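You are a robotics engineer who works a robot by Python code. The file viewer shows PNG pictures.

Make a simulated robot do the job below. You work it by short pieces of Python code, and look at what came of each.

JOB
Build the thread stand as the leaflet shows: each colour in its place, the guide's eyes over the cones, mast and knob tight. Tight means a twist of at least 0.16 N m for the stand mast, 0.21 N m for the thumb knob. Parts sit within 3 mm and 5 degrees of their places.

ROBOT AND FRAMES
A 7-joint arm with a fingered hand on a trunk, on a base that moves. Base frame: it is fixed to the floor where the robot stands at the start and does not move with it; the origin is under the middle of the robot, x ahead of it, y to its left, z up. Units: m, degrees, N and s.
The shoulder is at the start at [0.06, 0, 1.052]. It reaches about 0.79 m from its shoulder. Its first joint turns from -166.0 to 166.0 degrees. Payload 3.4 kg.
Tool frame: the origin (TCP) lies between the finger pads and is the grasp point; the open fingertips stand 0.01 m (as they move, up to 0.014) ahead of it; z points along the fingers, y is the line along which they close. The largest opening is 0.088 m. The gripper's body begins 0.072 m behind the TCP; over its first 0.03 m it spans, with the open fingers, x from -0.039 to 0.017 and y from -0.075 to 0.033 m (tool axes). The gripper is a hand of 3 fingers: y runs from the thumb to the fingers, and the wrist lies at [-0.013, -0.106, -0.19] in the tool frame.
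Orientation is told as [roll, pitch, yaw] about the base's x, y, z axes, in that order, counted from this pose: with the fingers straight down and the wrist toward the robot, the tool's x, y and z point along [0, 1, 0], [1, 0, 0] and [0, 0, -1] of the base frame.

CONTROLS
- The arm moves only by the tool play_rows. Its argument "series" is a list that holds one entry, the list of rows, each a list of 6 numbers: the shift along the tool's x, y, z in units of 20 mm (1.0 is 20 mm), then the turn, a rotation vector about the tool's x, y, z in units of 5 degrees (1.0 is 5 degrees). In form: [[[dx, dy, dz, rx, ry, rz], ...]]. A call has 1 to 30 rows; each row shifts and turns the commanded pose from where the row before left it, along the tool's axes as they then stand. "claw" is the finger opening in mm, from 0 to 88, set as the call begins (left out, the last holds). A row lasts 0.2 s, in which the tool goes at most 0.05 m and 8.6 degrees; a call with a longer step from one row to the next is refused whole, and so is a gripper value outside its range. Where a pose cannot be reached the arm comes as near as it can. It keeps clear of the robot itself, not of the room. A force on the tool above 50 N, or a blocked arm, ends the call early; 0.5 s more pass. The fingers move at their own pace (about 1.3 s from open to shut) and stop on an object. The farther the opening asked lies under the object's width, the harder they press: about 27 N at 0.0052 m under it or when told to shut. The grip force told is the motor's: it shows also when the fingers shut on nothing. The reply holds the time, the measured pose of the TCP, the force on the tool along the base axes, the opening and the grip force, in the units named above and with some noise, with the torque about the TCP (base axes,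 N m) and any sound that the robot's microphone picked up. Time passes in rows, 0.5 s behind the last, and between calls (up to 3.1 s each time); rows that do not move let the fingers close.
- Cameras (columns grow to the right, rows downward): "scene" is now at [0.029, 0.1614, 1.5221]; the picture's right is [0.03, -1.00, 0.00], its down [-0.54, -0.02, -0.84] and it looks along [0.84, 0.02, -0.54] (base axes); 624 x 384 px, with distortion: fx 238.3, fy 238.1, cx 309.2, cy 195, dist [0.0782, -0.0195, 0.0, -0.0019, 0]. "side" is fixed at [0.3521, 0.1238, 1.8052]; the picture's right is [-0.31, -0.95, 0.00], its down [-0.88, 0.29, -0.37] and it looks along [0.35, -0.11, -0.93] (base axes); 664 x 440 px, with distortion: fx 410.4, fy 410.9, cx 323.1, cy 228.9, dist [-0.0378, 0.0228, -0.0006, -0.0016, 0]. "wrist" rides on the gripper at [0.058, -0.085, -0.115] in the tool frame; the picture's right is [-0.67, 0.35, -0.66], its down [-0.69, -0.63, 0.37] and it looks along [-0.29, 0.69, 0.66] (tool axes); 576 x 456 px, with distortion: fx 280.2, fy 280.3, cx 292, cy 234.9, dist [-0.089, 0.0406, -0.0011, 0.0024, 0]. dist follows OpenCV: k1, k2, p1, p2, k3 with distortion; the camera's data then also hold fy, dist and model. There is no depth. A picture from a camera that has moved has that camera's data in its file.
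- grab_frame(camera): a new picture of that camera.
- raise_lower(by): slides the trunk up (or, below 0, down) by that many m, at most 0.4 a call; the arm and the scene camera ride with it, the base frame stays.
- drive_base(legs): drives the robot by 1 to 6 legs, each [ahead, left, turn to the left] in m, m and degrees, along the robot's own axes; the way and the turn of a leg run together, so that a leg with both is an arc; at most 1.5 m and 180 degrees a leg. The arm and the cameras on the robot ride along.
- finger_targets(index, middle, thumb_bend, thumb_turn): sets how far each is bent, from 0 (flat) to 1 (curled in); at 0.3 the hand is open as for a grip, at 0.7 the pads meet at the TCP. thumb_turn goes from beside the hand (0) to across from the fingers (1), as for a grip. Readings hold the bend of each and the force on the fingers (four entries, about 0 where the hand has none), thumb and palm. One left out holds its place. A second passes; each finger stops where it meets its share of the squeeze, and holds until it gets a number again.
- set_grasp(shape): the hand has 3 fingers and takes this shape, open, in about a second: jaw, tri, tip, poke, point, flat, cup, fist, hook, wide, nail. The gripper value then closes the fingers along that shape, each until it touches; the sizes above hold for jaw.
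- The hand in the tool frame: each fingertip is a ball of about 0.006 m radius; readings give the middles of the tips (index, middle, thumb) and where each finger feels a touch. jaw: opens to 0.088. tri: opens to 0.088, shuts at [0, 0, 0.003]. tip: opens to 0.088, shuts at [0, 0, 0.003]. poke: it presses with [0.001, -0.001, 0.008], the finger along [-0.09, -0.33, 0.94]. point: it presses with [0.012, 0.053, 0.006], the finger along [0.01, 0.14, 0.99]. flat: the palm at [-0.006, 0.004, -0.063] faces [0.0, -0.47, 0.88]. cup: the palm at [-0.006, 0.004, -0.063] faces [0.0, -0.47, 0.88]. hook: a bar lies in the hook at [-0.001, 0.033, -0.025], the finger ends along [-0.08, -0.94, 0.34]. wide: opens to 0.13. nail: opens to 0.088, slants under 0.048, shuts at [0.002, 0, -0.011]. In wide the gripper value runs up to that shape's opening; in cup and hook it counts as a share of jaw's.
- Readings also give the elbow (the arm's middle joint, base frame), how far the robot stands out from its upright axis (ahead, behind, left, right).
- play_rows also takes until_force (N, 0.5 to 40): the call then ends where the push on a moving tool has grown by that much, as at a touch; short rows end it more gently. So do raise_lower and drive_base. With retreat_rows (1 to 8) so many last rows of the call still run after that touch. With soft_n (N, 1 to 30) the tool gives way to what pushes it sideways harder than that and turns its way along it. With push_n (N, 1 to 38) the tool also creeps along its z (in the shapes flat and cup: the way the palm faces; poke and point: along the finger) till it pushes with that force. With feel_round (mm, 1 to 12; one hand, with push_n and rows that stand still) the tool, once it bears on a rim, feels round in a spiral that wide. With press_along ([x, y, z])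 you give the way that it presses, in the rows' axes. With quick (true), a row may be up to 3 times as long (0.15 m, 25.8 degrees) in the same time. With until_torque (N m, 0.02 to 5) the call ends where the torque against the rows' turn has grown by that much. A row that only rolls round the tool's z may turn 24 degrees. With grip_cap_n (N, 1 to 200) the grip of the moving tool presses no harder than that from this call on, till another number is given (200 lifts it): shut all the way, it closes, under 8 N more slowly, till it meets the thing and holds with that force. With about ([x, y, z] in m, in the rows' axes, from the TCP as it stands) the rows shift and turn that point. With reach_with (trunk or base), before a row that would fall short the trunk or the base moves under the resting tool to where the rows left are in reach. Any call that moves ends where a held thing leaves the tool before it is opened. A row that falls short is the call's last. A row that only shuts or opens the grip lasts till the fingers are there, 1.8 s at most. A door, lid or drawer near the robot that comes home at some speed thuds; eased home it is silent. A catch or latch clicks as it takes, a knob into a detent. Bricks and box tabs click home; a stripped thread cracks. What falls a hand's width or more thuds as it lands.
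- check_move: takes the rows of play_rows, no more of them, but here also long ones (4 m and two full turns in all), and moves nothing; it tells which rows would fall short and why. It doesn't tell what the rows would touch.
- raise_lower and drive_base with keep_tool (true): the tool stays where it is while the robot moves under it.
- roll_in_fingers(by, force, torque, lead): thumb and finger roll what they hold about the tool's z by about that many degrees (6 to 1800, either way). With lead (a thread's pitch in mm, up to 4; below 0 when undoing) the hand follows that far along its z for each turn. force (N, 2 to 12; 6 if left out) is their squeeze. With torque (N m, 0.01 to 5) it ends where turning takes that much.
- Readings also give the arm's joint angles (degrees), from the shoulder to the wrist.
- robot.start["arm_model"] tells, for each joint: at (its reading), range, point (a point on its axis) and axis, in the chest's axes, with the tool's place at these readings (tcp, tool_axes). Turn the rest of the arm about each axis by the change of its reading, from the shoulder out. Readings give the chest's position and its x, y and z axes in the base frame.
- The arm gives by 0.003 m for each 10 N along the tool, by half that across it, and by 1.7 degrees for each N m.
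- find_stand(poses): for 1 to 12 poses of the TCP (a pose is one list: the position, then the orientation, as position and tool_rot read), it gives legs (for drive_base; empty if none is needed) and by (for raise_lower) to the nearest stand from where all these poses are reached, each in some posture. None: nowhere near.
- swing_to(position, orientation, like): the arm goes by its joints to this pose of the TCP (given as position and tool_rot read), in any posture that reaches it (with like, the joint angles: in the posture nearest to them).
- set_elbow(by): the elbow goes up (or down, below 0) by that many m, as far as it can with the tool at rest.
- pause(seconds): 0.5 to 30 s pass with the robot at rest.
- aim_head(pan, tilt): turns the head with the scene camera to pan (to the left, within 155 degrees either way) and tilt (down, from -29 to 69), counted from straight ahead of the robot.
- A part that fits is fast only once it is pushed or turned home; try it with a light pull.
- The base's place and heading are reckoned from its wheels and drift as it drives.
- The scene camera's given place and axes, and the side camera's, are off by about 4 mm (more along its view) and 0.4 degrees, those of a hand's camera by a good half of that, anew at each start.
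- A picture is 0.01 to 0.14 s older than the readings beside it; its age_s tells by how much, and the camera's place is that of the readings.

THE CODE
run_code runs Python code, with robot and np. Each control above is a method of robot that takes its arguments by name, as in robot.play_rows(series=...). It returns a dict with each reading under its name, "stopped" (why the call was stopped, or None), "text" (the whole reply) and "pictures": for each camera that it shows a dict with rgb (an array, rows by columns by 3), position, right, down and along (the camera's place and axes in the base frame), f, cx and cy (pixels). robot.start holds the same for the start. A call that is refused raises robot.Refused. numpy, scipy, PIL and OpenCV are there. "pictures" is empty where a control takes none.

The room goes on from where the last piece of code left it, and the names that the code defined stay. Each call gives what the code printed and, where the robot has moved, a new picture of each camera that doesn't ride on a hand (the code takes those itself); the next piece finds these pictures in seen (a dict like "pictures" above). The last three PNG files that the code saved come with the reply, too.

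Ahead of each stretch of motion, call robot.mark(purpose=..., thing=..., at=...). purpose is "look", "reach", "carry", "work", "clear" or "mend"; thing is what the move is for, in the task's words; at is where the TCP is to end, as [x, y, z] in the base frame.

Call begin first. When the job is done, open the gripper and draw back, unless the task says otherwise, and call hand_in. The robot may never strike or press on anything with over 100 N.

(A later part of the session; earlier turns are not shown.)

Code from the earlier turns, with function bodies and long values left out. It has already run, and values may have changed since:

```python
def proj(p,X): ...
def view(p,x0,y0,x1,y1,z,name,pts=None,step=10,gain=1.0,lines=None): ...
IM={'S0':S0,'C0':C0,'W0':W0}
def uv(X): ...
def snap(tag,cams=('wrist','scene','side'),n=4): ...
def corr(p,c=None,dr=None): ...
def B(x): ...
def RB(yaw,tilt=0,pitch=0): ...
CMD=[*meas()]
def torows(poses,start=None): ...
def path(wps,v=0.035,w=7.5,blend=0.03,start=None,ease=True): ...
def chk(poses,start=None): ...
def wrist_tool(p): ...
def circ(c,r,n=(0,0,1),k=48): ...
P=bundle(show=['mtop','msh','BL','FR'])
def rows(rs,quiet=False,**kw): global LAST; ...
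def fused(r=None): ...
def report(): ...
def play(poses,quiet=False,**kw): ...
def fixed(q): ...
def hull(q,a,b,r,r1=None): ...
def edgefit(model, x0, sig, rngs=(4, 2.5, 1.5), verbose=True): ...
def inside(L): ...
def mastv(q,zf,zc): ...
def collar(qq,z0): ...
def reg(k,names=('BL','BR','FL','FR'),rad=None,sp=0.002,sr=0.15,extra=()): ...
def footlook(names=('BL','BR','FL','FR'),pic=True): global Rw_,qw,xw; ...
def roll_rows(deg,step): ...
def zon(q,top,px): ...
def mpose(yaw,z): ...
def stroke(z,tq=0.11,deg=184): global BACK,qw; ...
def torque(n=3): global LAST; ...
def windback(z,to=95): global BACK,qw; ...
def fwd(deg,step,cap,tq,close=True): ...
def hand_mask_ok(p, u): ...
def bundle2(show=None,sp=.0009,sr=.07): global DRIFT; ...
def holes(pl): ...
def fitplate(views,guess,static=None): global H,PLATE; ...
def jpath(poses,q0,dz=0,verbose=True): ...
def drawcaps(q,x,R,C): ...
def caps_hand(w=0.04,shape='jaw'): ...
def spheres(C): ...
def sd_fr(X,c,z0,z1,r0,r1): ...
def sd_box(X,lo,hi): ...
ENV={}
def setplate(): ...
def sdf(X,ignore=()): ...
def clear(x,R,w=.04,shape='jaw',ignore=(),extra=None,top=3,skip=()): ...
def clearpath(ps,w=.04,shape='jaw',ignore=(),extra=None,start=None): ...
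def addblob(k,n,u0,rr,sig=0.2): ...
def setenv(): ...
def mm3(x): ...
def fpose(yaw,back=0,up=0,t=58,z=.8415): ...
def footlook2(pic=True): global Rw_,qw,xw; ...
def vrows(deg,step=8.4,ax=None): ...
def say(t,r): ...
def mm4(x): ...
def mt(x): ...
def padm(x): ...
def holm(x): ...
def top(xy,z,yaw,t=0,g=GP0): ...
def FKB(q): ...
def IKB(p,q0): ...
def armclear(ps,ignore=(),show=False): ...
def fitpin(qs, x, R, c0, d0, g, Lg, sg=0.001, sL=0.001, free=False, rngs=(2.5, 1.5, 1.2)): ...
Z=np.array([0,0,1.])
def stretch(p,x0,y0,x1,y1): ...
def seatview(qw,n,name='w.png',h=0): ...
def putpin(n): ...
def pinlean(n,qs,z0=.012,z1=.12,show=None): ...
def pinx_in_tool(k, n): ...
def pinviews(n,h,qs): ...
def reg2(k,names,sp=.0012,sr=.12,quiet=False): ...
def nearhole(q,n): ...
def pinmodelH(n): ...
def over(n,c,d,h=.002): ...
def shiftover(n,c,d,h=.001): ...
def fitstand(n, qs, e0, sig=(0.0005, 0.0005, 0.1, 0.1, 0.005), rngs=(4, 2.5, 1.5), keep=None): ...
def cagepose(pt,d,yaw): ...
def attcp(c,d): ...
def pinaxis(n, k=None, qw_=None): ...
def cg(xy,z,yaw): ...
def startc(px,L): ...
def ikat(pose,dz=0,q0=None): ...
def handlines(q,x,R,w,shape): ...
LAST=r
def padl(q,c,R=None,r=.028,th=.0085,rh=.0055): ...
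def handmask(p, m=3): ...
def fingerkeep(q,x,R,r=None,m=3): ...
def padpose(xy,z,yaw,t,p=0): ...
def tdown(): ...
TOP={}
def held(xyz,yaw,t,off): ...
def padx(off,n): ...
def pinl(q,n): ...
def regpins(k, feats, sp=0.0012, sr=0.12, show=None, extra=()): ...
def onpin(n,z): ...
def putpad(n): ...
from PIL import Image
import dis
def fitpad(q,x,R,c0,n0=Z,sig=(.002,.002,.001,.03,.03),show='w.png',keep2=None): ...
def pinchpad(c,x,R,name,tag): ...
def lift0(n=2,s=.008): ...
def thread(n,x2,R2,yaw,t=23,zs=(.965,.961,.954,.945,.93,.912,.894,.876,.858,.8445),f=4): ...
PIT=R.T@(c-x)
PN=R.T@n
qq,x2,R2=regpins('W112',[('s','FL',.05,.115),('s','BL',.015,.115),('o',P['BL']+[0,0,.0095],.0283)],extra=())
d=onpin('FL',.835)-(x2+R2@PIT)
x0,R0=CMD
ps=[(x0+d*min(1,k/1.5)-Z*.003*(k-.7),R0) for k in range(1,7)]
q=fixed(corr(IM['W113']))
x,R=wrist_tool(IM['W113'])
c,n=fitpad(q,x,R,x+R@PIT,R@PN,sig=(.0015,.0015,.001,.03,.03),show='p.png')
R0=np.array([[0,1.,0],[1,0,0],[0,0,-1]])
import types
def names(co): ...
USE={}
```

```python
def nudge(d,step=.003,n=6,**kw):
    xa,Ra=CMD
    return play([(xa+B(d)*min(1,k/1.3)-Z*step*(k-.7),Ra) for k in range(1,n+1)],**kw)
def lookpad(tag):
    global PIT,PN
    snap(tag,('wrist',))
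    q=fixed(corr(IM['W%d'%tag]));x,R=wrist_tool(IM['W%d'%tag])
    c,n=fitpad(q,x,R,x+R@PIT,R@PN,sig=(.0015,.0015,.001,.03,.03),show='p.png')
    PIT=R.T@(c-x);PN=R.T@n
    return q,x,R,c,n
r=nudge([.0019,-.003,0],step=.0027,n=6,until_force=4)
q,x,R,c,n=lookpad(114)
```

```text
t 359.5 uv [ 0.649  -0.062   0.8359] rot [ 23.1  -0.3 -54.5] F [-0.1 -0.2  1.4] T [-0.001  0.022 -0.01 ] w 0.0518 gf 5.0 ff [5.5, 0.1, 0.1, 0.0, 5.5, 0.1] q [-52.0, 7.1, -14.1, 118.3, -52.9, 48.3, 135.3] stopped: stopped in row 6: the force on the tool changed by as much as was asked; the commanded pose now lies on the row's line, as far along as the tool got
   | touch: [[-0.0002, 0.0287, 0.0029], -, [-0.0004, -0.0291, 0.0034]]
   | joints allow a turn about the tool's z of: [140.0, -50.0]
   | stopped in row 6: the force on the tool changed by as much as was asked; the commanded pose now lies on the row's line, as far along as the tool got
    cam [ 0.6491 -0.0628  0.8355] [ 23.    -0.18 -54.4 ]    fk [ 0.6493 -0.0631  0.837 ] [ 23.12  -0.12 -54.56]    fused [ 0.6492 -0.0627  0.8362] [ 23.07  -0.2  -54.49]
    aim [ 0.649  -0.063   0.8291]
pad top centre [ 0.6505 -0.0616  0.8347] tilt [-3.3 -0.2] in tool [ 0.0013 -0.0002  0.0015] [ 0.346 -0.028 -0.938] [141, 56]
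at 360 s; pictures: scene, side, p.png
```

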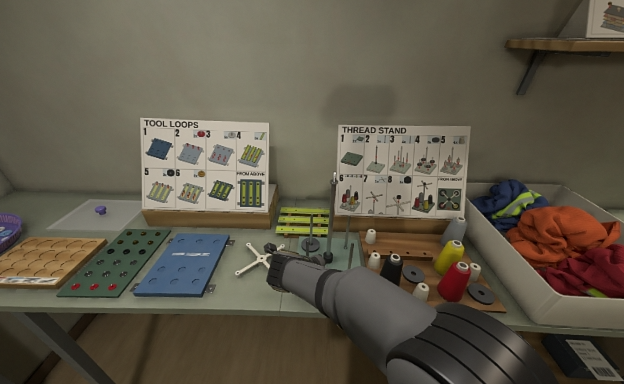

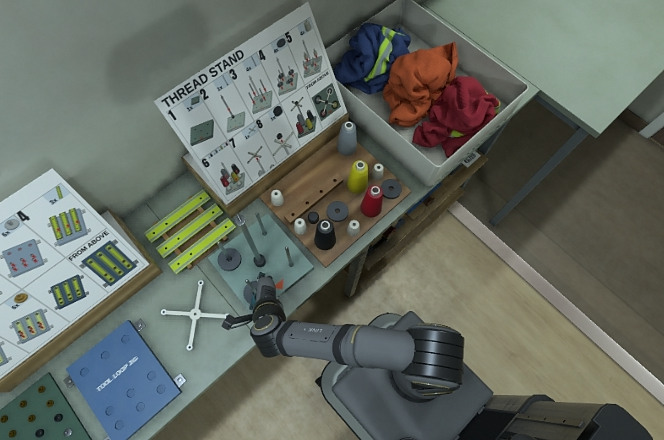

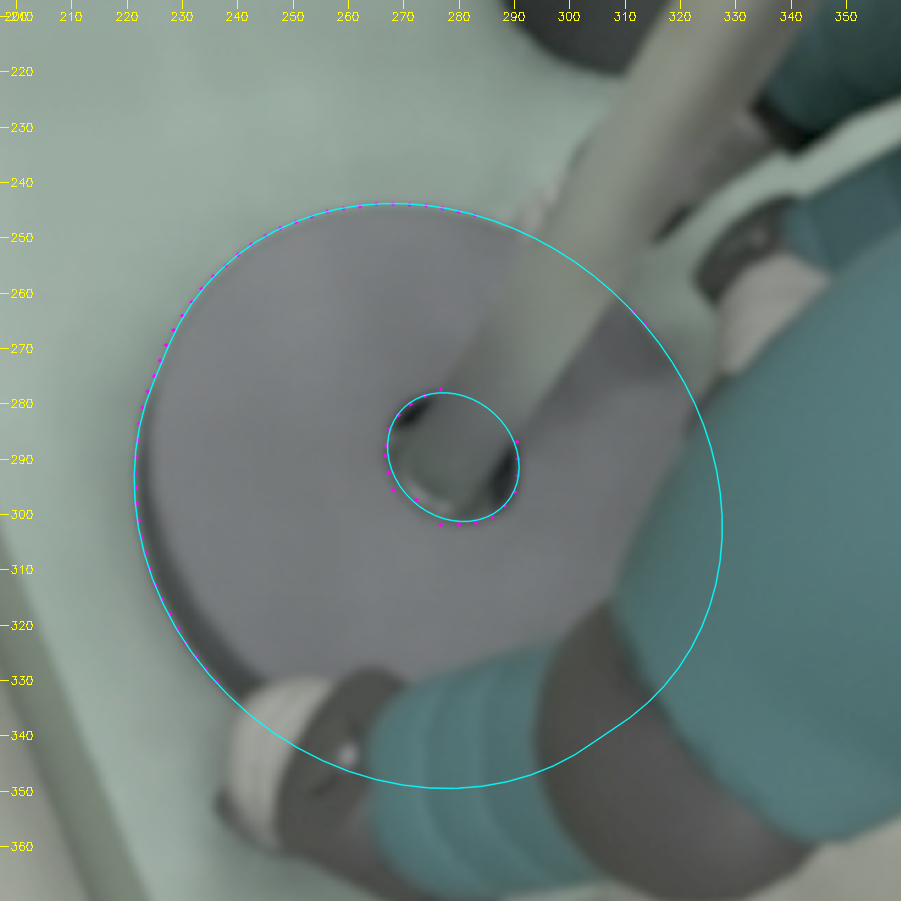

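```python
putpad('FL')
xa,Ra=CMD;ua=uv(xa)
hov=padpose((.6799,-.3614),.8215,-62,20)
wps=[(xa+B([-.006,-.004,.05]),Ra),(xa+B([-.02,-.012,.145]),RB(-56,23)),padpose((.65,-.2),.99,-59,21),padpose((.680,-.345),.975,-62,20),padpose((.6799,-.3614),.88,-62,20),hov]
ps=path(wps,v=.042)
clearpath(ps,.066,'tip',ignore=('plate','padFL','dC','tray','table'));armclear(ps);chk(ps)
print(clear(*hov,.066,'tip',top=6))
```

```text
clearance [(8.5, 'pinFL', 'mid', 0), (12.1, 'red', 'palm', 14), (14.7, 'black', 'thumb', 14), (19.0, 'hC', 'thumb', 14), (19.3, 'yellow', 'fing', 14)]
forearm [(54, 'black', 14), (100, 'red', 14), (111, 'pinFR', 14)] j6 21.0 67.0 end [ 12.   3.  -0. 125. -52.  21. 100.] maxstep 12.0
15 every row is in reach
fingertips at the last pose, as now bent (base frame): [[0.793, -0.071, 0.821], [0.75, -0.07, 0.866], [0.742, -0.031, 0.821]]
[(4.1, 'dC', 'tip'), (7.0, 'tray', 'tip'), (11.0, 'table', 'tip'), (12.1, 'red', 'palm'), (14.7, 'black', 'thumb'), (19.0, 'hC', 'thumb')]
at 360 s; pictures: scene, side
```

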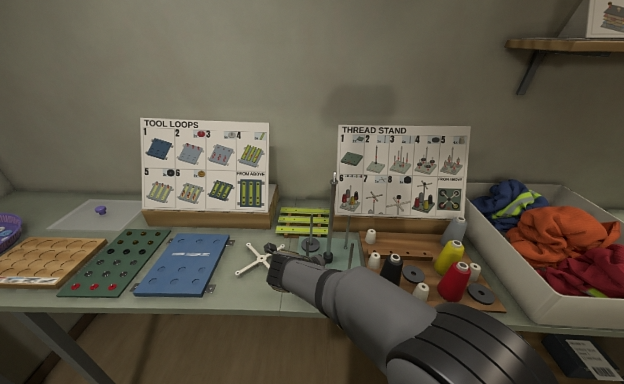

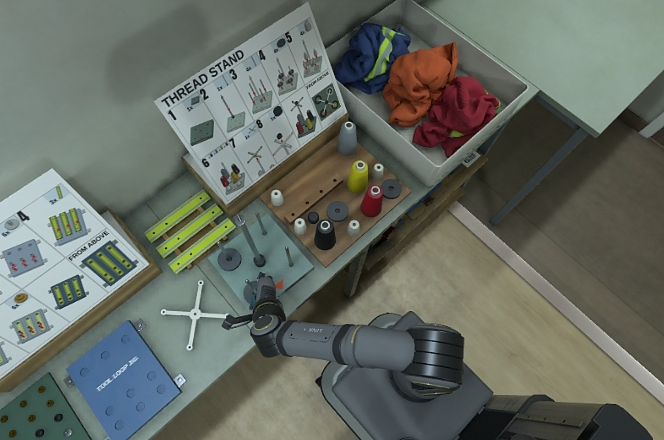

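```python
hov=padpose((.6799,-.3614),.823,-62,20);wps[-1]=hov
ps=path(wps,v=.038)
robot.mark(purpose='reach',thing='third felt pad',at=[float(v) for v in hov[0]])
r=rows([[0]*6]+torows(ps),claw=66)
snap(115)
q=fixed(corr(IM['W115']));x,R=wrist_tool(IM['W115'])
c,n=fitpad(q,x,R,B([.6799,-.3614,.816]),sig=(.002,.002,.001,.01,.01),show='p.png')
Image.fromarray(q['rgb']).resize((1152,912),Image.LANCZOS).save('w.png')
```

```text
t 364.5 uv [ 0.6779 -0.3589  0.8259] rot [ 20.2  -0.1 -62. ] F [ 0.2  0.5 -0.2] T [ 0.023 -0.021 -0.02 ] w 0.0668 gf 0.0 ff [0.0, 0.0, 0.1, 0.0, 0.1, 0.0] q [-32.0, 3.9, -45.0, 124.5, -44.8, 20.0, 95.3] stopped: None
   | joints allow a turn about the tool's z of: [160.0, -20.0]
    cam [ 0.6797 -0.3605  0.8251] [ 20.19   0.03 -62.03]    fk [ 0.6792 -0.3608  0.8271] [ 20.17   0.02 -62.09]    fused [ 0.6789 -0.3601  0.8261] [ 20.19  -0.02 -62.05]
pad top centre [ 0.6813 -0.3612  0.815 ] tilt [-1.3  0.6] in tool [-0.0025  0.0013  0.0099] [ 0.331 -0.02  -0.943] [169, 70]
at 365 s; pictures: scene, side, p.png, w.png
```

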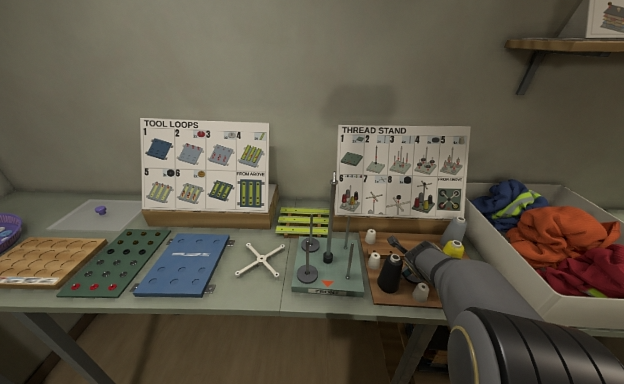

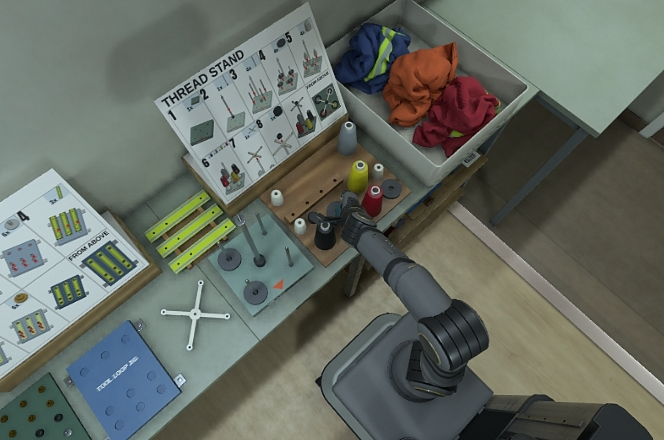

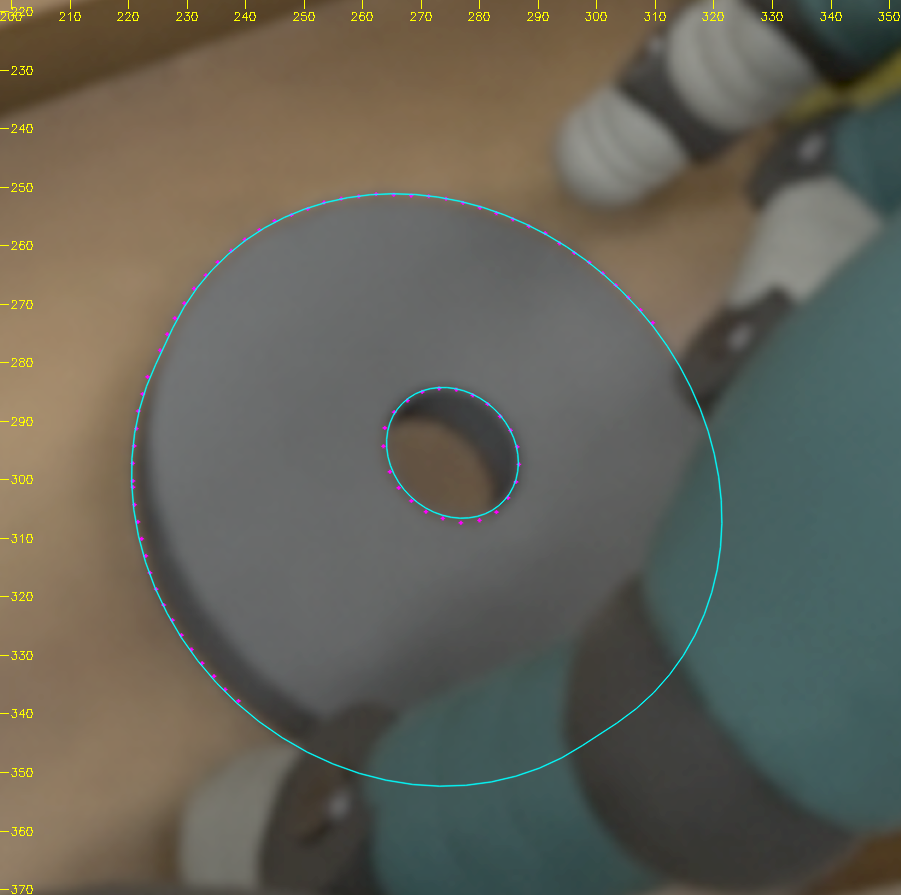

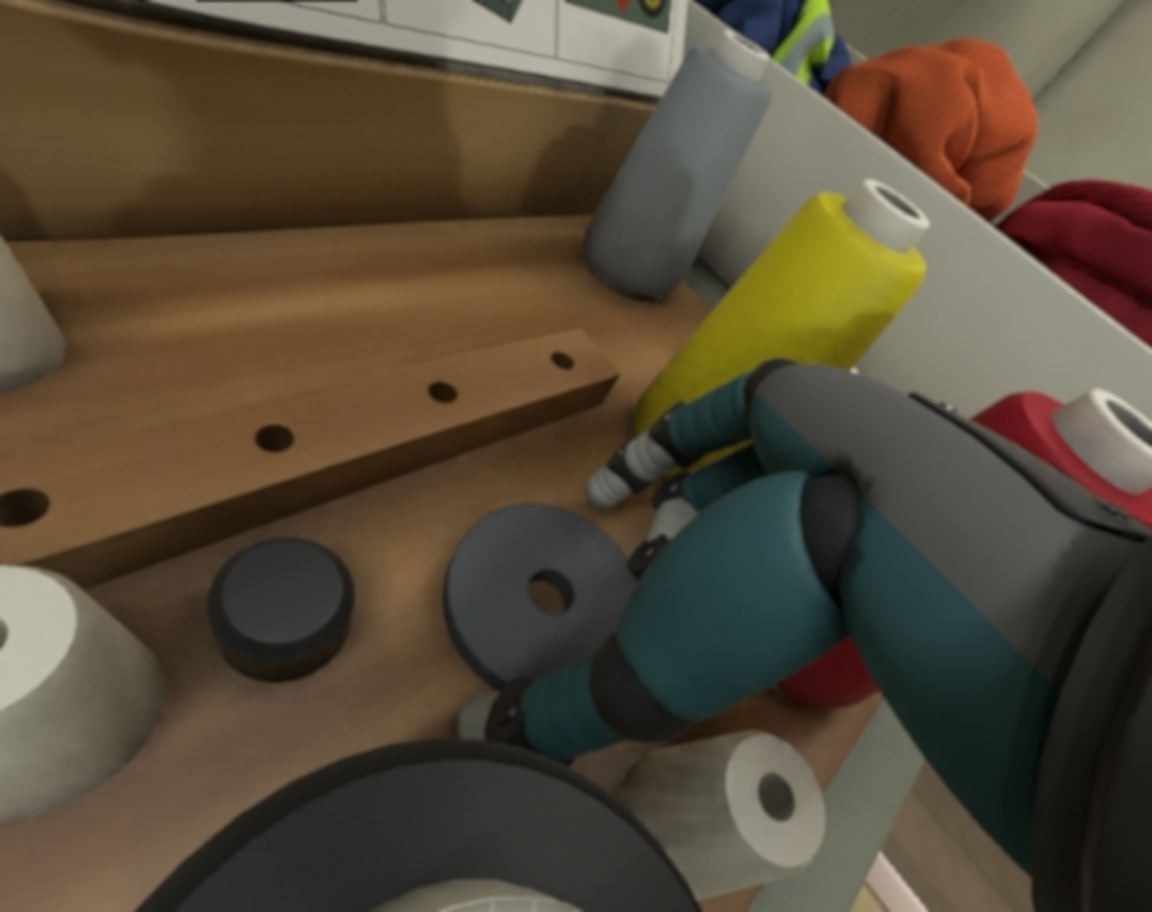

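```python
pp=padpose(uv(c)[:2],.815,-62,20)
print(clear(*pp,.066,'tip',top=7,ignore=('dC','tray','table')))
print(clear(*pp,.066,'tip',top=3,ignore=('dC','tray','table'),skip=('tip','fing','mid','thumb','palm')))
print(uv(q['position']))
```

```text
[(12.5, 'red', 'palm'), (14.3, 'black', 'thumb'), (17.1, 'hC', 'thumb'), (18.8, 'yellow', 'fing'), (20.7, 'knob', 'tip'), (27.9, 'rack', 'tip'), (62.0, 'hB', 'tip')]
[(16.4, 'black', 'flange'), (51.3, 'red', 'flange'), (55.6, 'hC', 'flange')]
[ 0.6561 -0.281   0.9481]
at 365 s; pictures: none, as the robot has not moved
```

```python
def pinchpad(c,x,R,name,tag):
    global PIT,PN
    d=c-(x+R@np.array([.0003,0,.002]));d[2]=0;print('corr',uv(d))
    assert np.linalg.norm(d)<.005
    xa,Ra=CMD;h=xa[2]-.812
    ps=[(xa+d*min(1,k/1.5)-Z*h/5*k,Ra) for k in (1,2,3,4,5)]
    robot.mark(purpose='reach',thing=name,at=[float(v) for v in (xa+d-Z*(xa[2]-.818))])
    r=play(ps,until_force=2)
    if not r['stopped'] or r['position'][2]>.8205: print('NO TOUCH / EARLY');return
    r=rows([[0]*6]*7,claw=0,grip_cap_n=5,push_n=3,press_along=tdown())
    snap(tag,('wrist',))
    q=fixed(corr(IM['W%d'%tag]));x,R=wrist_tool(IM['W%d'%tag])
    c,n=fitpad(q,x,R,np.r_[(x+R@[.0003,0,.002])[:2],x[2]-.002],sig=(.0015,.0015,.001,.01,.01),show='p.png')
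    PIT=R.T@(c-x);PN=R.T@n
    return c,n
res=pinchpad(c,x,R,'third felt pad',116)
ENV.pop('dC',None)
t=uv(TOP['FR'])
l=lift0()
wps=[held([.682,-.361,.955],-60,20,PIT),held([.665,-.30,.99],-52,20,PIT),held([.65,-.21,.985],-43,20,PIT),held([t[0],t[1],.9665],-42,20,PIT)]
ps=l+path(wps,start=l[-1],v=.04)
clearpath(ps,.055,'tip',extra=padx(PIT,PN));armclear(ps);chk(ps)
dn=[held(uv(onpin('FR',z)),-42,20,PIT) for z in (.9665,.95,.92,.89,.86,.836)]
clearpath(dn,.066,'tip',ignore=('plate',),start=dn[0]);armclear(ps+dn)
```

```text
corr [ 0.0007 -0.0011  0.    ]
t 366.0 uv [ 0.6776 -0.3625  0.819 ] rot [ 20.2   0.2 -62.1] F [-0.2 -0.1  1.2] T [0.061 0.038 0.01 ] w 0.0664 gf 0.0 ff [0.0, 0.0, 0.0, 0.1, 1.4, 0.1] q [-31.3, 5.6, -45.1, 125.0, -44.5, 17.9, 95.6] stopped: stopped in row 5: the force on the tool changed by as much as was asked; the commanded pose now lies on the row's line, as far along as the tool got
   | touch: [-, -, [-0.0053, -0.0446, 0.0095]]
   | joints allow a turn about the tool's z of: [160.0, -360.0]
   | stopped in row 5: the force on the tool changed by as much as was asked; the commanded pose now lies on the row's line, as far along as the tool got
    cam [ 0.6788 -0.3633  0.8167] [ 20.1    0.16 -62.08]    fk [ 0.6786 -0.3629  0.8177] [ 20.12   0.22 -62.09]    fused [ 0.6783 -0.3629  0.8178] [ 20.14   0.19 -62.09]
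    aim [ 0.6796 -0.3612  0.812 ]
t 368.6 uv [ 0.6779 -0.3632  0.818 ] rot [ 20.2  -0.1 -62. ] F [-0.3  1.   3.1] T [-0.075 -0.021 -0.02 ] w 0.0516 gf 5.1 ff [7.3, 0.0, 0.0, 0.0, 5.6, 0.0] q [-31.4, 5.8, -45.3, 124.9, -45.0, 17.7, 96.1] stopped: None
   | mean force: [-0.45, 0.64, 3.0]
   | touch: [[-0.0005, 0.0278, 0.0052], -, [-0.0012, -0.0314, 0.0031]]
   | joints allow a turn about the tool's z of: [160.0, -360.0]
    cam [ 0.679  -0.3634  0.8173] [ 20.2   -0.13 -62.04]    fk [ 0.6794 -0.3639  0.8181] [ 20.18  -0.05 -62.12]    fused [ 0.6787 -0.3635  0.8178] [ 20.2   -0.09 -62.06]
pad top centre [ 0.6811 -0.3623  0.815 ] tilt [ 4.7 -3.9] in tool [0.0014 0.0001 0.0029] [ 0.381  0.101 -0.919] [136, 8]
clearance [(0.9, 'tray', 'pad', 0), (4.9, 'table', 'pad', 0), (10.3, 'red', 'palm', 0), (13.2, 'pinFR', 'pad', 10), (17.1, 'hC', 'thumb', 0)]
forearm [(138, 'collar', 11), (138, 'mast', 11), (180, 'pinFR', 11)] j6 21.0 48.0 end [-13. -15.   2. 115. -29.  48.  78.] maxstep 32.0
12 every row is in reach
fingertips at the last pose, as now bent (base frame): [[0.692, 0.099, 0.965], [0.653, 0.086, 1.009], [0.629, 0.119, 0.966]]
clearance [(6.8, 'pinFR', 'mid', 2), (26.0, 'table', 'tip', 5), (34.8, 'black', 'palm', 5), (38.8, 'tray', 'tip', 5), (44.7, 'hB', 'fing', 5)]
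forearm [(93, 'pinFR', 17), (126, 'pinFL', 17), (135, 'black', 17)] j6 21.0 48.0 end [-15.  -7.   1. 133. -52.  28. 106.] maxstep 32.0
at 369 s; pictures: scene, side, p.png
```

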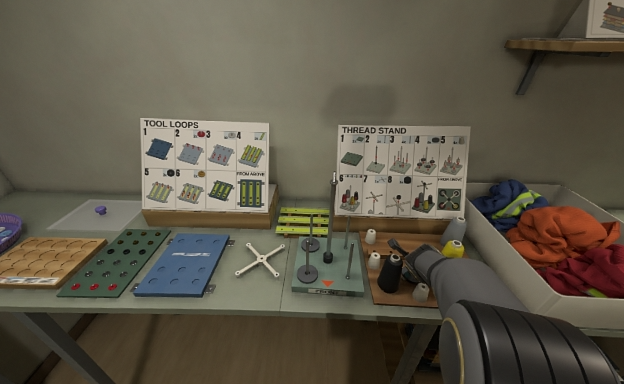

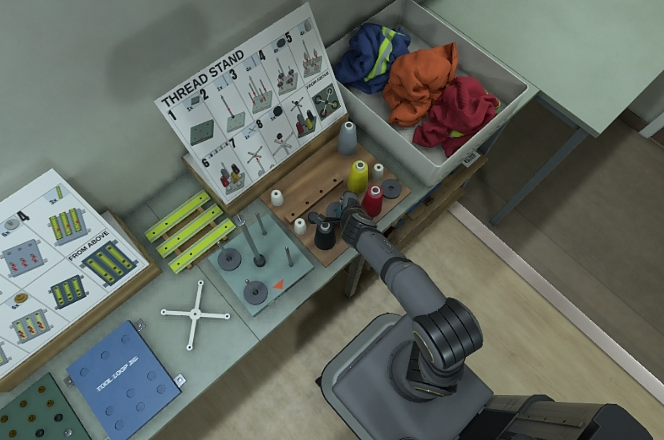

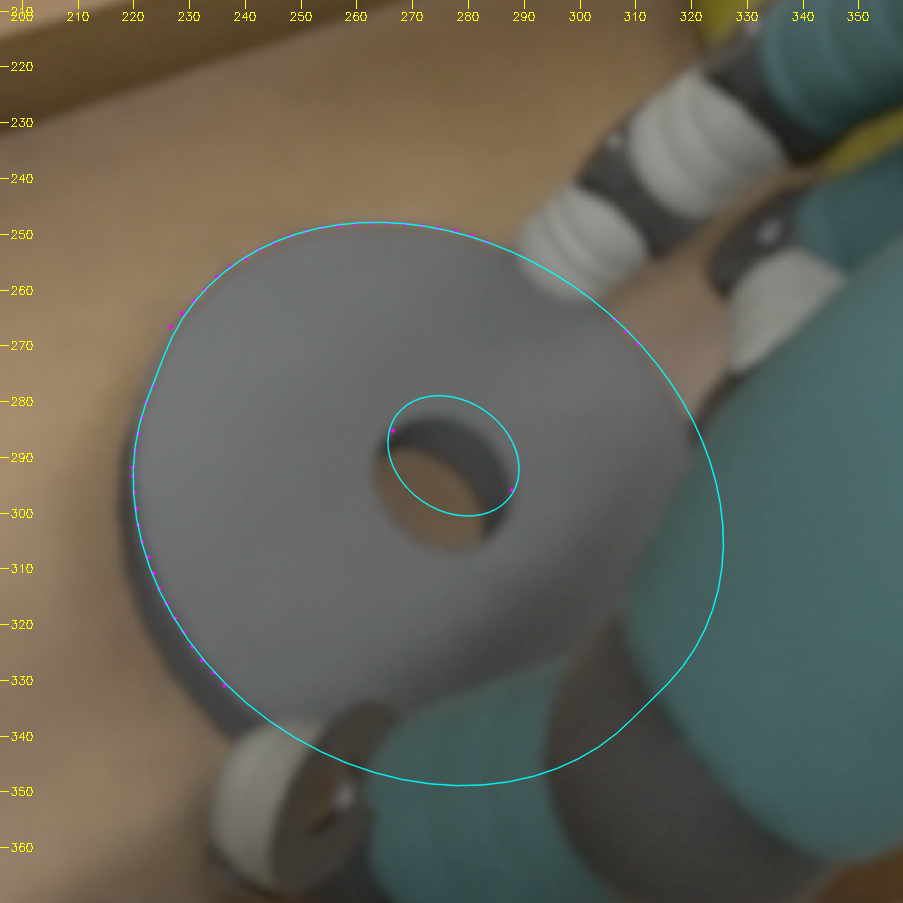

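```python
def fitpad(q,x,R,c0,n0=Z,sig=(.002,.002,.001,.03,.03),show='w.png',keep2=None):
    k=fingerkeep(q,x,R);kk=k if keep2 is None else (lambda u:k(u) and keep2(u))
    a=np.cross(n0,[1,0,0]);a/=np.linalg.norm(a);b=np.cross(n0,a)
    best=None
    for da,db in [(0,0),(.002,0),(-.002,0),(0,.002),(0,-.002)]:
        c1=c0+a*da+b*db
        def un(e,c1=c1): n=n0+a*e[3]+b*e[4];return c1+e[:3],n/np.linalg.norm(n)
        def model(e,un=un):
            c,n=un(e);return [(q,hull(q,c-n*.0081,c-n*.0004,.0286),kk,1),(q,proj(q,circ(c,.0066,n)),kk,1)]
        e,E=edgefit(model,np.zeros(5),np.array(sig),rngs=(3,2,1.2),verbose=False)
        s=len(E[0])+3*len(E[1])-np.sum((e[3:]/.03)**2)*3
        if best is None or s>best[0]+3: best=(s,e,E,un,model)
    s,e,E,un,model=best;c,n=un(e)
    print('pad top centre',uv(c),'tilt',np.degrees(uv(n)[:2]).round(1),'in tool',(R.T@(c-x)).round(4),(R.T@n).round(3),[len(i) for i in E])
    if show:
        u=proj(q,c)[0];h=.036/np.linalg.norm(c-q['position'])*q['f']*1.2
        view(q,u[0]-h,u[1]-h,u[0]+h,u[1]+h,350/h,show,gain=1.6,lines=[m[1] for m in model(e)],pts=np.vstack(E)[::3])
    return c,n
q=fixed(corr(IM['W116']));x,R=wrist_tool(IM['W116'])
c,n=fitpad(q,x,R,np.r_[(x+R@[.0003,0,.002])[:2],x[2]-.002],sig=(.0015,.0015,.001,.01,.01),show='p.png')
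PIT=R.T@(c-x);PN=R.T@n
```

```text
pad top centre [ 0.6792 -0.3591  0.8159] tilt [-1.   0.6] in tool [ 0.0016 -0.0036  0.0021] [ 0.336 -0.015 -0.942] [141, 75]
at 369 s; pictures: p.png
```

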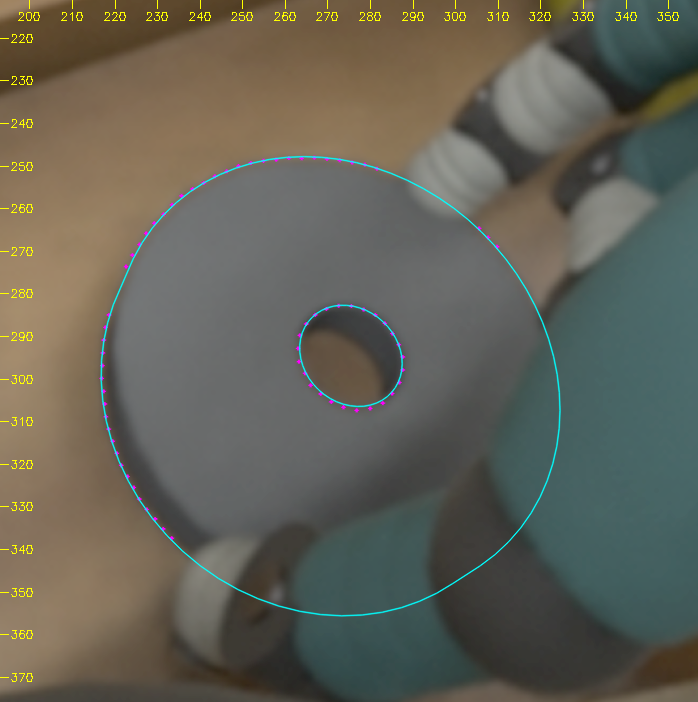

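```python
l=lift0()
wps=[held([.682,-.359,.955],-60,20,PIT),held([.665,-.30,.99],-52,20,PIT),held([.65,-.21,.985],-43,20,PIT),held([t[0],t[1],.9665],-42,20,PIT)]
ps=l+path(wps,start=l[-1],v=.033)
robot.mark(purpose='carry',thing='third felt pad to the front-right pin',at=[float(v) for v in dn[-1][0]])
r=play(ps)
q,x,R,c,n=lookpad(117)
print('pin',uv(TOP['FR']))
view(q,0,0,576,456,2,'w.png',step=20,gain=1.3,lines=sum([pinl(q,k) for k in ('FL','FR','BL','BR')],[]));
```

```text
t 372.0 uv [ 0.6496 -0.175   0.9663] rot [ 19.8  -0.1 -42.2] F [ 0.7 -0.6 -0.2] T [0.015 0.059 0.02 ] w 0.0521 gf 5.1 ff [4.6, 0.0, 0.1, 0.1, 4.6, 0.0] q [-41.3, -16.1, -21.2, 115.5, -39.3, 50.9, 85.9] stopped: None
   | touch: [[-0.0001, 0.0261, 0.0041], -, [-0.0004, -0.0312, 0.0017]]
   | joints allow a turn about the tool's z of: [120.0, -210.0]
    cam [ 0.6495 -0.175   0.9655] [ 19.71  -0.14 -42.15]    fk [ 0.6488 -0.1762  0.966 ] [ 19.75  -0.1  -42.32]    fused [ 0.6493 -0.1754  0.9659] [ 19.75  -0.11 -42.23]
    aim [ 0.6508 -0.1775  0.9679]
pad top centre [ 0.6487 -0.1713  0.9641] tilt [0.5 0.2] in tool [ 0.0016 -0.0032  0.0021] [ 0.345  0.007 -0.939] [148, 66]
pin [ 0.6496 -0.1734  0.9525]
at 372 s; pictures: scene, side, p.png, w.png
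```

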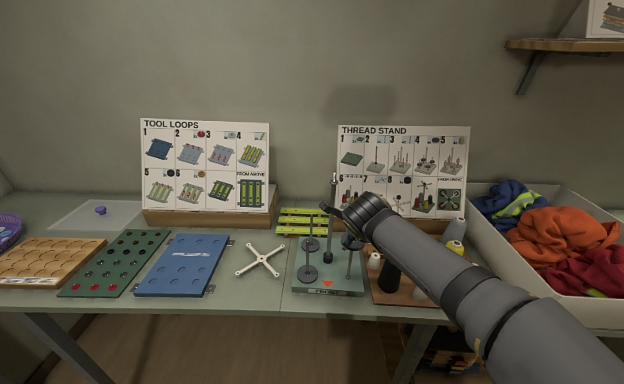

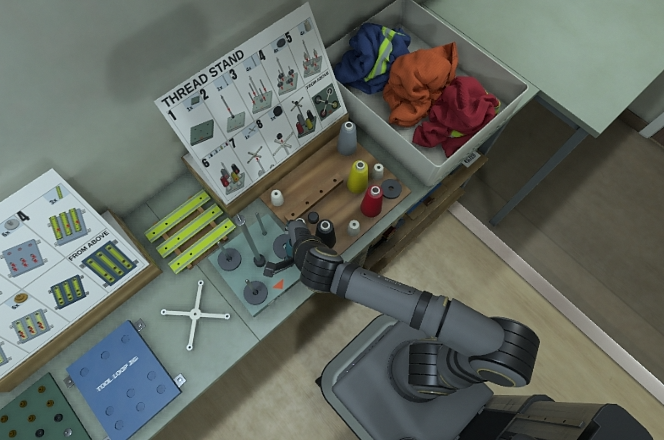

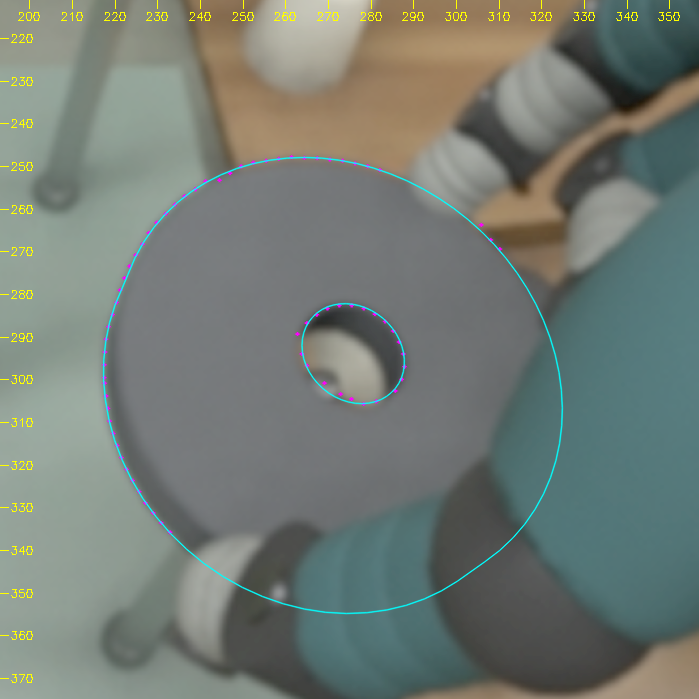

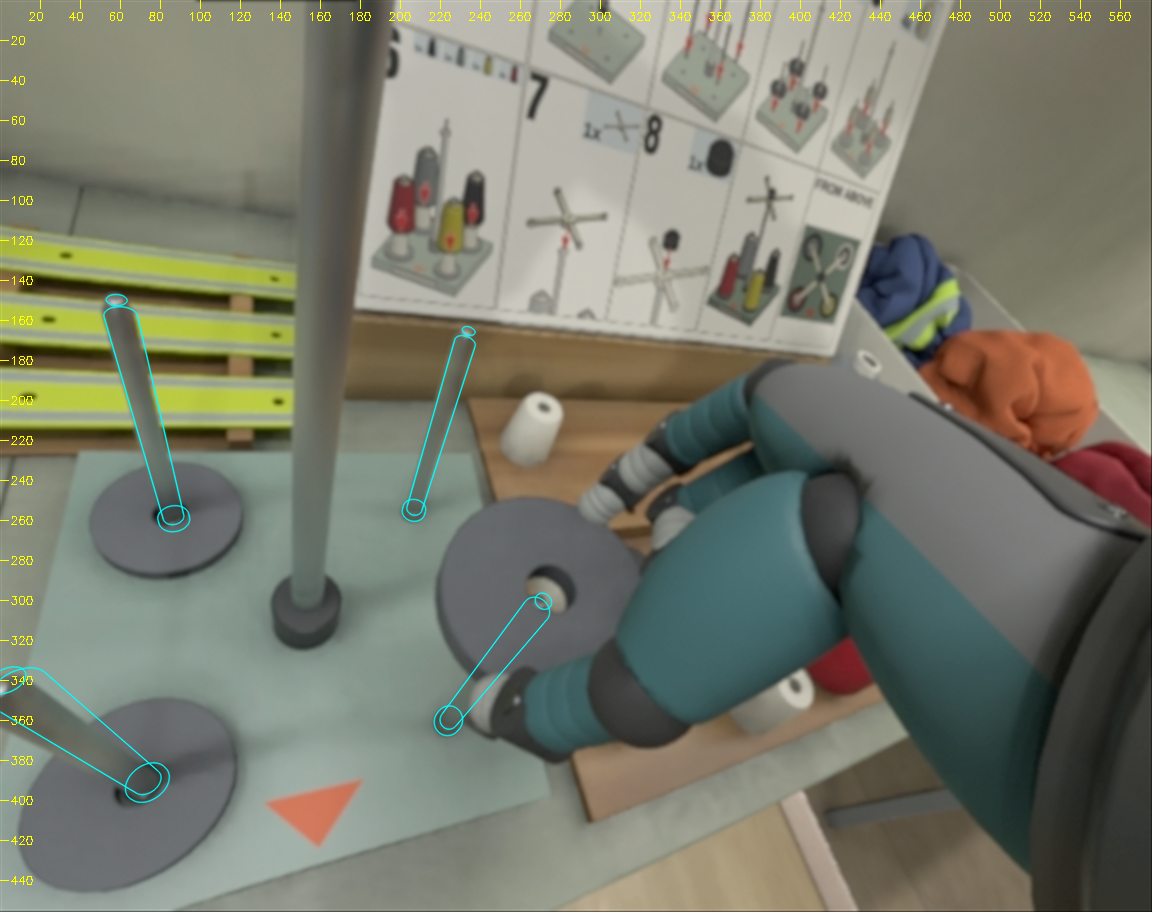

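```python
r=thread('FR',x,R,-42,20,zs=(.962,.956,.947,.932,.914,.896,.878,.86,.8445))
q,x,R,c,n=lookpad(118)
print(uv(onpin('FR',.84)))
view(q,100,100,450,420,3,'w.png',step=20,gain=1.3,lines=sum([pinl(q,k) for k in ('FL','FR','BL','BR')],[]));
```

```text
t 377.4 uv [ 0.6473 -0.1779  0.8468] rot [ 20.2   0.2 -41.7] F [ 0.9 -0.5 -0.7] T [-0.017 -0.014 -0.02 ] w 0.0542 gf 4.7 ff [5.2, 0.0, 0.0, 0.0, 5.2, 0.0] q [-35.0, -8.2, -18.9, 131.8, -52.9, 29.9, 105.3] stopped: None
   | touch: [[0.0011, 0.0262, 0.003], -, [-0.001, -0.0307, 0.0035]]
   | joints allow a turn about the tool's z of: [160.0, -40.0]
    cam [ 0.6489 -0.1774  0.8454] [ 20.18   0.17 -41.64]    fk [ 0.6476 -0.1774  0.8464] [ 20.25   0.27 -41.75]    fused [ 0.6479 -0.1776  0.8462] [ 20.21   0.21 -41.7 ]
pad top centre [ 0.6479 -0.1735  0.8434] tilt [-1.6  0.4] in tool [ 0.0014 -0.0034  0.0027] [ 0.333 -0.028 -0.943] [147, 57]
[ 0.6475 -0.1728  0.84  ]
at 377 s; pictures: scene, side, p.png, w.png
```

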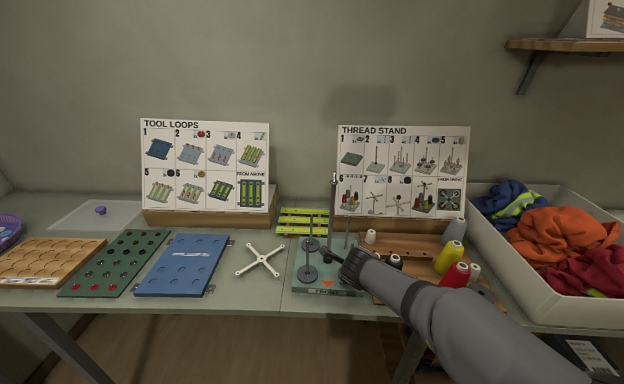

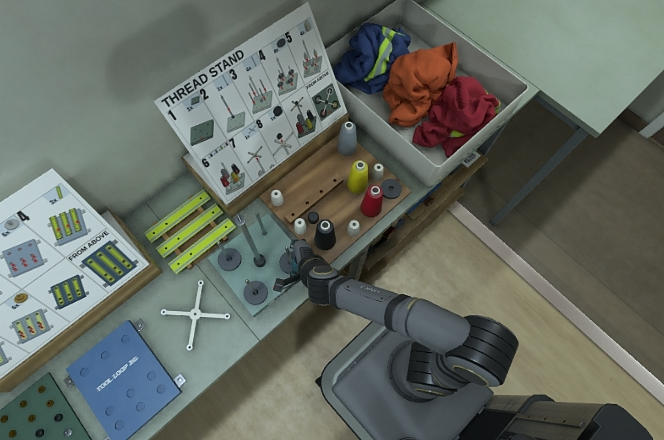

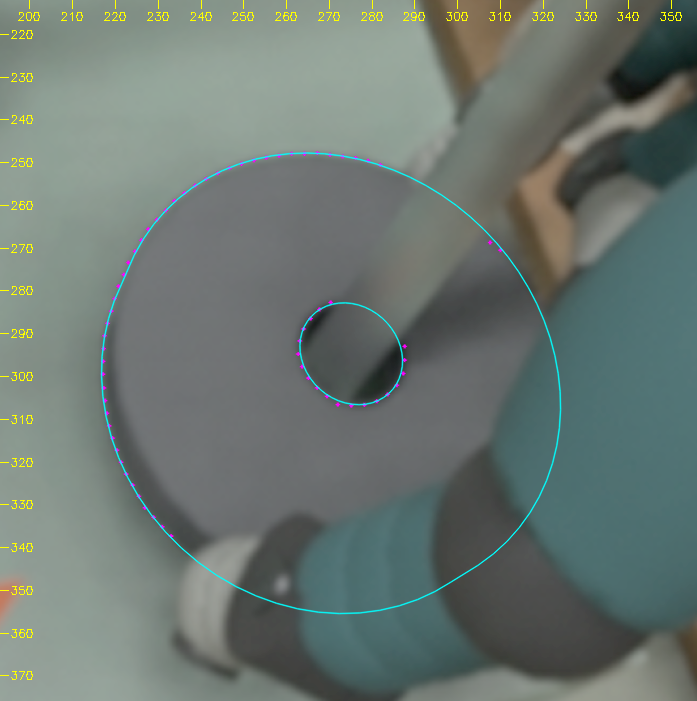

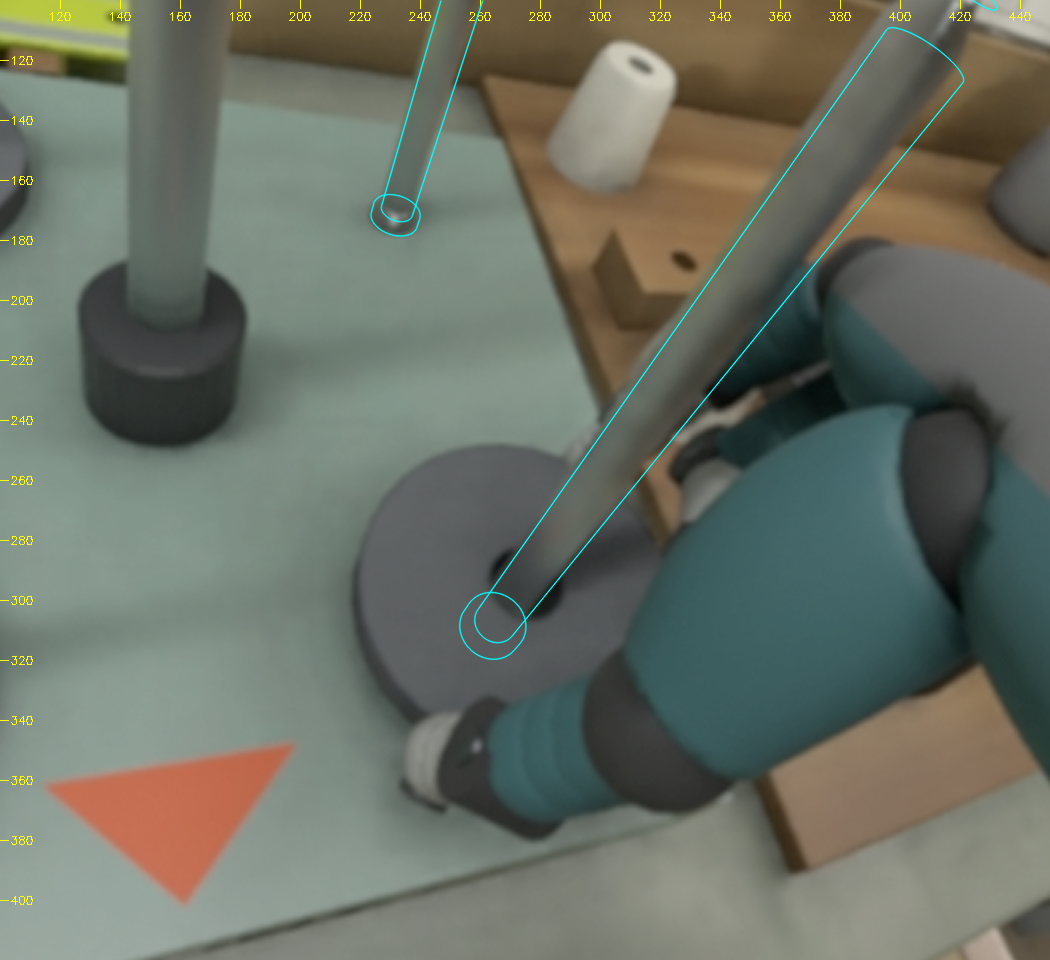

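```python
r=nudge([-.0005,.0008,0],step=.0028,n=6,until_force=4)
q,x,R,c,n=lookpad(119)
```

```text
t 379.3 uv [ 0.6492 -0.1761  0.8363] rot [ 20.2   0.2 -41.7] F [-1.3  0.9 -1.4] T [ 0.    0.   -0.03] w 0.0527 gf 4.5 ff [4.0, 0.0, 0.0, 0.1, 6.4, 0.0] q [-34.4, -6.7, -18.5, 132.4, -54.8, 28.3, 107.7] stopped: stopped in row 6: the force on the tool changed by as much as was asked; the commanded pose now lies on the row's line, as far along as the tool got
   | touch: [[0.0011, 0.0252, 0.0028], -, [0.0, -0.0325, 0.0021]]
   | joints allow a turn about the tool's z of: [160.0, -360.0]
   | stopped in row 6: the force on the tool changed by as much as was asked; the commanded pose now lies on the row's line, as far along as the tool got
    cam [ 0.6489 -0.1774  0.8363] [ 20.06   0.21 -41.6 ]    fk [ 0.6483 -0.1765  0.8366] [ 20.15   0.3  -41.62]    fused [ 0.6488 -0.1767  0.8364] [ 20.14   0.24 -41.64]
    aim [ 0.6474 -0.1768  0.8314]
pad top centre [ 0.647  -0.1724  0.8353] tilt [0.4 0.7] in tool [ 0.002  -0.0047  0.0018] [ 0.357 -0.006 -0.934] [151, 52]
at 379 s; pictures: scene, side, p.png
```

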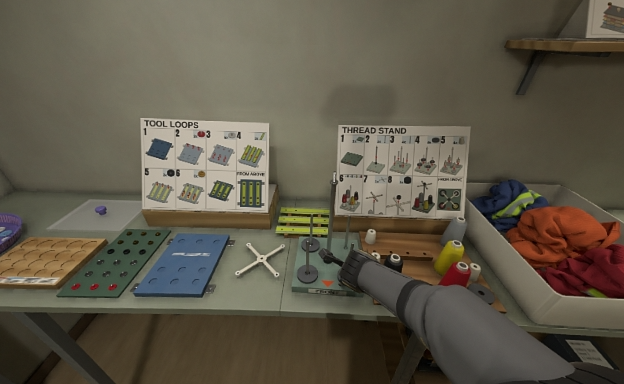

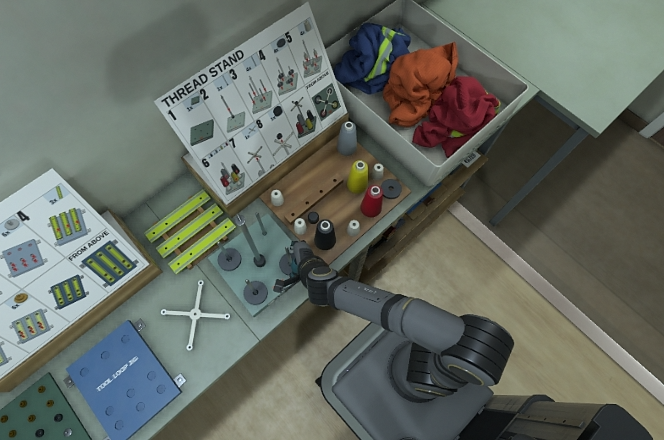

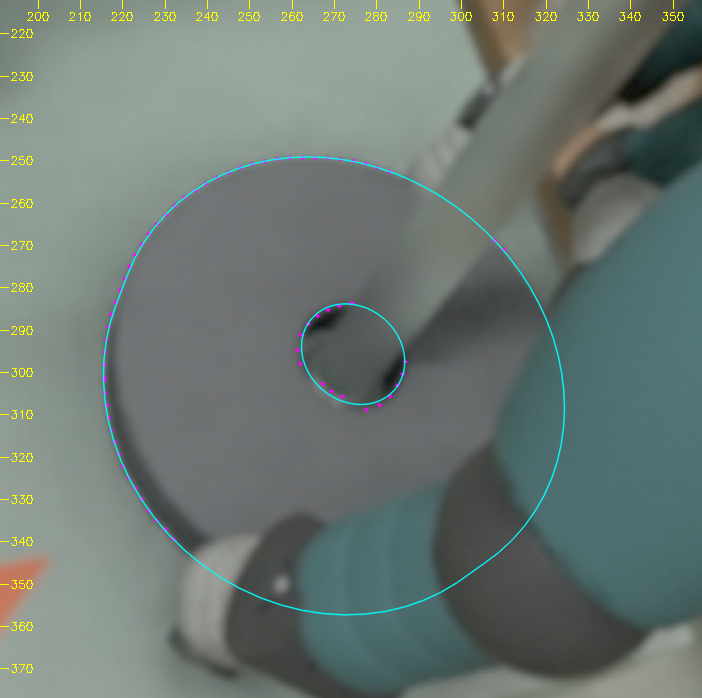

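```python
putpad('FR')
for yaw in range(-120,61,10):
    out=[]
    for tl in (20,24):
        pp=padpose((.6298,-.5143),.816,yaw,tl)
        cl=clear(*pp,.066,'tip',top=1,ignore=('dD','tray','table'))[0]
        qj,e=ikat(pp);out.append((cl,int(qj[5]),round(e,3)))
    print(yaw,out)
for yaw in range(-20,91,10):
    dn=[held(uv(onpin('BR',z)),yaw,22,np.array([.001,-.002,.002])) for z in (.9665,.94,.91,.88,.85,.836)]
    print(yaw,min(clear(*p_,.066,'tip',top=1,ignore=('plate','pinBR'))[0] for p_ in dn),[round(ikat(p_)[1],3) for p_ in (dn[0],dn[-1])])
```

```text
-120 [((-16.3, 'red', 'flange'), 54, np.float64(0.0)), ((-19.7, 'red', 'flange'), 51, np.float64(0.0))]
-110 [((-12.9, 'red', 'flange'), 45, np.float64(0.0)), ((-10.8, 'red', 'flange'), 42, np.float64(0.0))]
-100 [((-3.0, 'red', 'flange'), 36, np.float64(0.0)), ((1.6, 'red', 'flange'), 32, np.float64(0.0))]
-90 [((6.9, 'red', 'thumb'), 27, np.float64(0.0)), ((7.0, 'red', 'thumb'), 23, np.float64(0.0))]
-80 [((9.5, 'red', 'tip'), 18, np.float64(0.0)), ((9.5, 'red', 'tip'), 13, np.float64(0.0))]
-70 [((12.3, 'red', 'tip'), 11, np.float64(0.0)), ((12.2, 'red', 'tip'), 7, np.float64(0.0))]
-60 [((16.7, 'red', 'tip'), 11, np.float64(0.0)), ((16.7, 'red', 'tip'), 11, np.float64(0.0))]
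-50 [((18.7, 'bin', 'palm'), 17, np.float64(0.0)), ((15.9, 'bin', 'palm'), 19, np.float64(0.0))]
-40 [((13.2, 'hD', 'tip'), 25, np.float64(0.0)), ((12.8, 'bin', 'palm'), 28, np.float64(0.0))]
-30 [((7.0, 'hD', 'tip'), 34, np.float64(0.0)), ((7.0, 'hD', 'tip'), 37, np.float64(0.0))]
-20 [((2.0, 'bin', 'flange'), 42, np.float64(0.0)), ((-6.7, 'bin', 'flange'), 46, np.float64(0.0))]
-10 [((-12.0, 'bin', 'flange'), 51, np.float64(0.0)), ((-21.6, 'bin', 'flange'), 54, np.float64(0.0))]
0 [((-24.3, 'bin', 'flange'), 59, np.float64(0.0)), ((-33.8, 'bin', 'flange'), 63, np.float64(0.0))]
10 [((-33.9, 'bin', 'flange'), 67, np.float64(0.0)), ((-41.0, 'bin', 'flange'), 71, np.float64(0.0))]
20 [((-37.3, 'bin', 'flange'), 75, np.float64(0.0)), ((-41.6, 'bin', 'flange'), 80, np.float64(0.0))]
30 [((-37.3, 'bin', 'flange'), 84, np.float64(0.0)), ((-41.6, 'bin', 'flange'), 88, np.float64(0.0))]
40 [((-37.3, 'bin', 'flange'), 92, np.float64(0.0)), ((-41.6, 'bin', 'flange'), 97, np.float64(0.0))]
50 [((-37.3, 'bin', 'flange'), 101, np.float64(0.0)), ((-41.6, 'bin', 'flange'), 107, np.float64(0.0))]
60 [((-37.3, 'bin', 'flange'), 112, np.float64(0.0)), ((-41.6, 'bin', 'flange'), 115, np.float64(0.007))]
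-20 (5.6, 'collar', 'cam') [np.float64(0.0), np.float64(0.0)]
-10 (15.2, 'pinFR', 'cam') [np.float64(0.0), np.float64(0.0)]
0 (8.0, 'pinFR', 'cam') [np.float64(0.0), np.float64(0.0)]
10 (9.1, 'pinFR', 'cam') [np.float64(0.0), np.float64(0.0)]
20 (18.2, 'pinFR', 'cam') [np.float64(0.0), np.float64(0.0)]
30 (25.2, 'table', 'tip') [np.float64(0.0), np.float64(0.0)]
40 (23.3, 'strips', 'tip') [np.float64(0.0), np.float64(0.0)]
50 (23.5, 'strips', 'fing') [np.float64(0.0), np.float64(0.0)]
60 (25.1, 'strips', 'fing') [np.float64(0.005), np.float64(0.0)]
70 (25.2, 'table', 'tip') [np.float64(0.022), np.float64(0.0)]
80 (24.1, 'rack', 'tip') [np.float64(0.035), np.float64(0.005)]
90 (23.7, 'rack', 'tip') [np.float64(0.049), np.float64(0.021)]
at 379 s; pictures: none, as the robot has not moved
```

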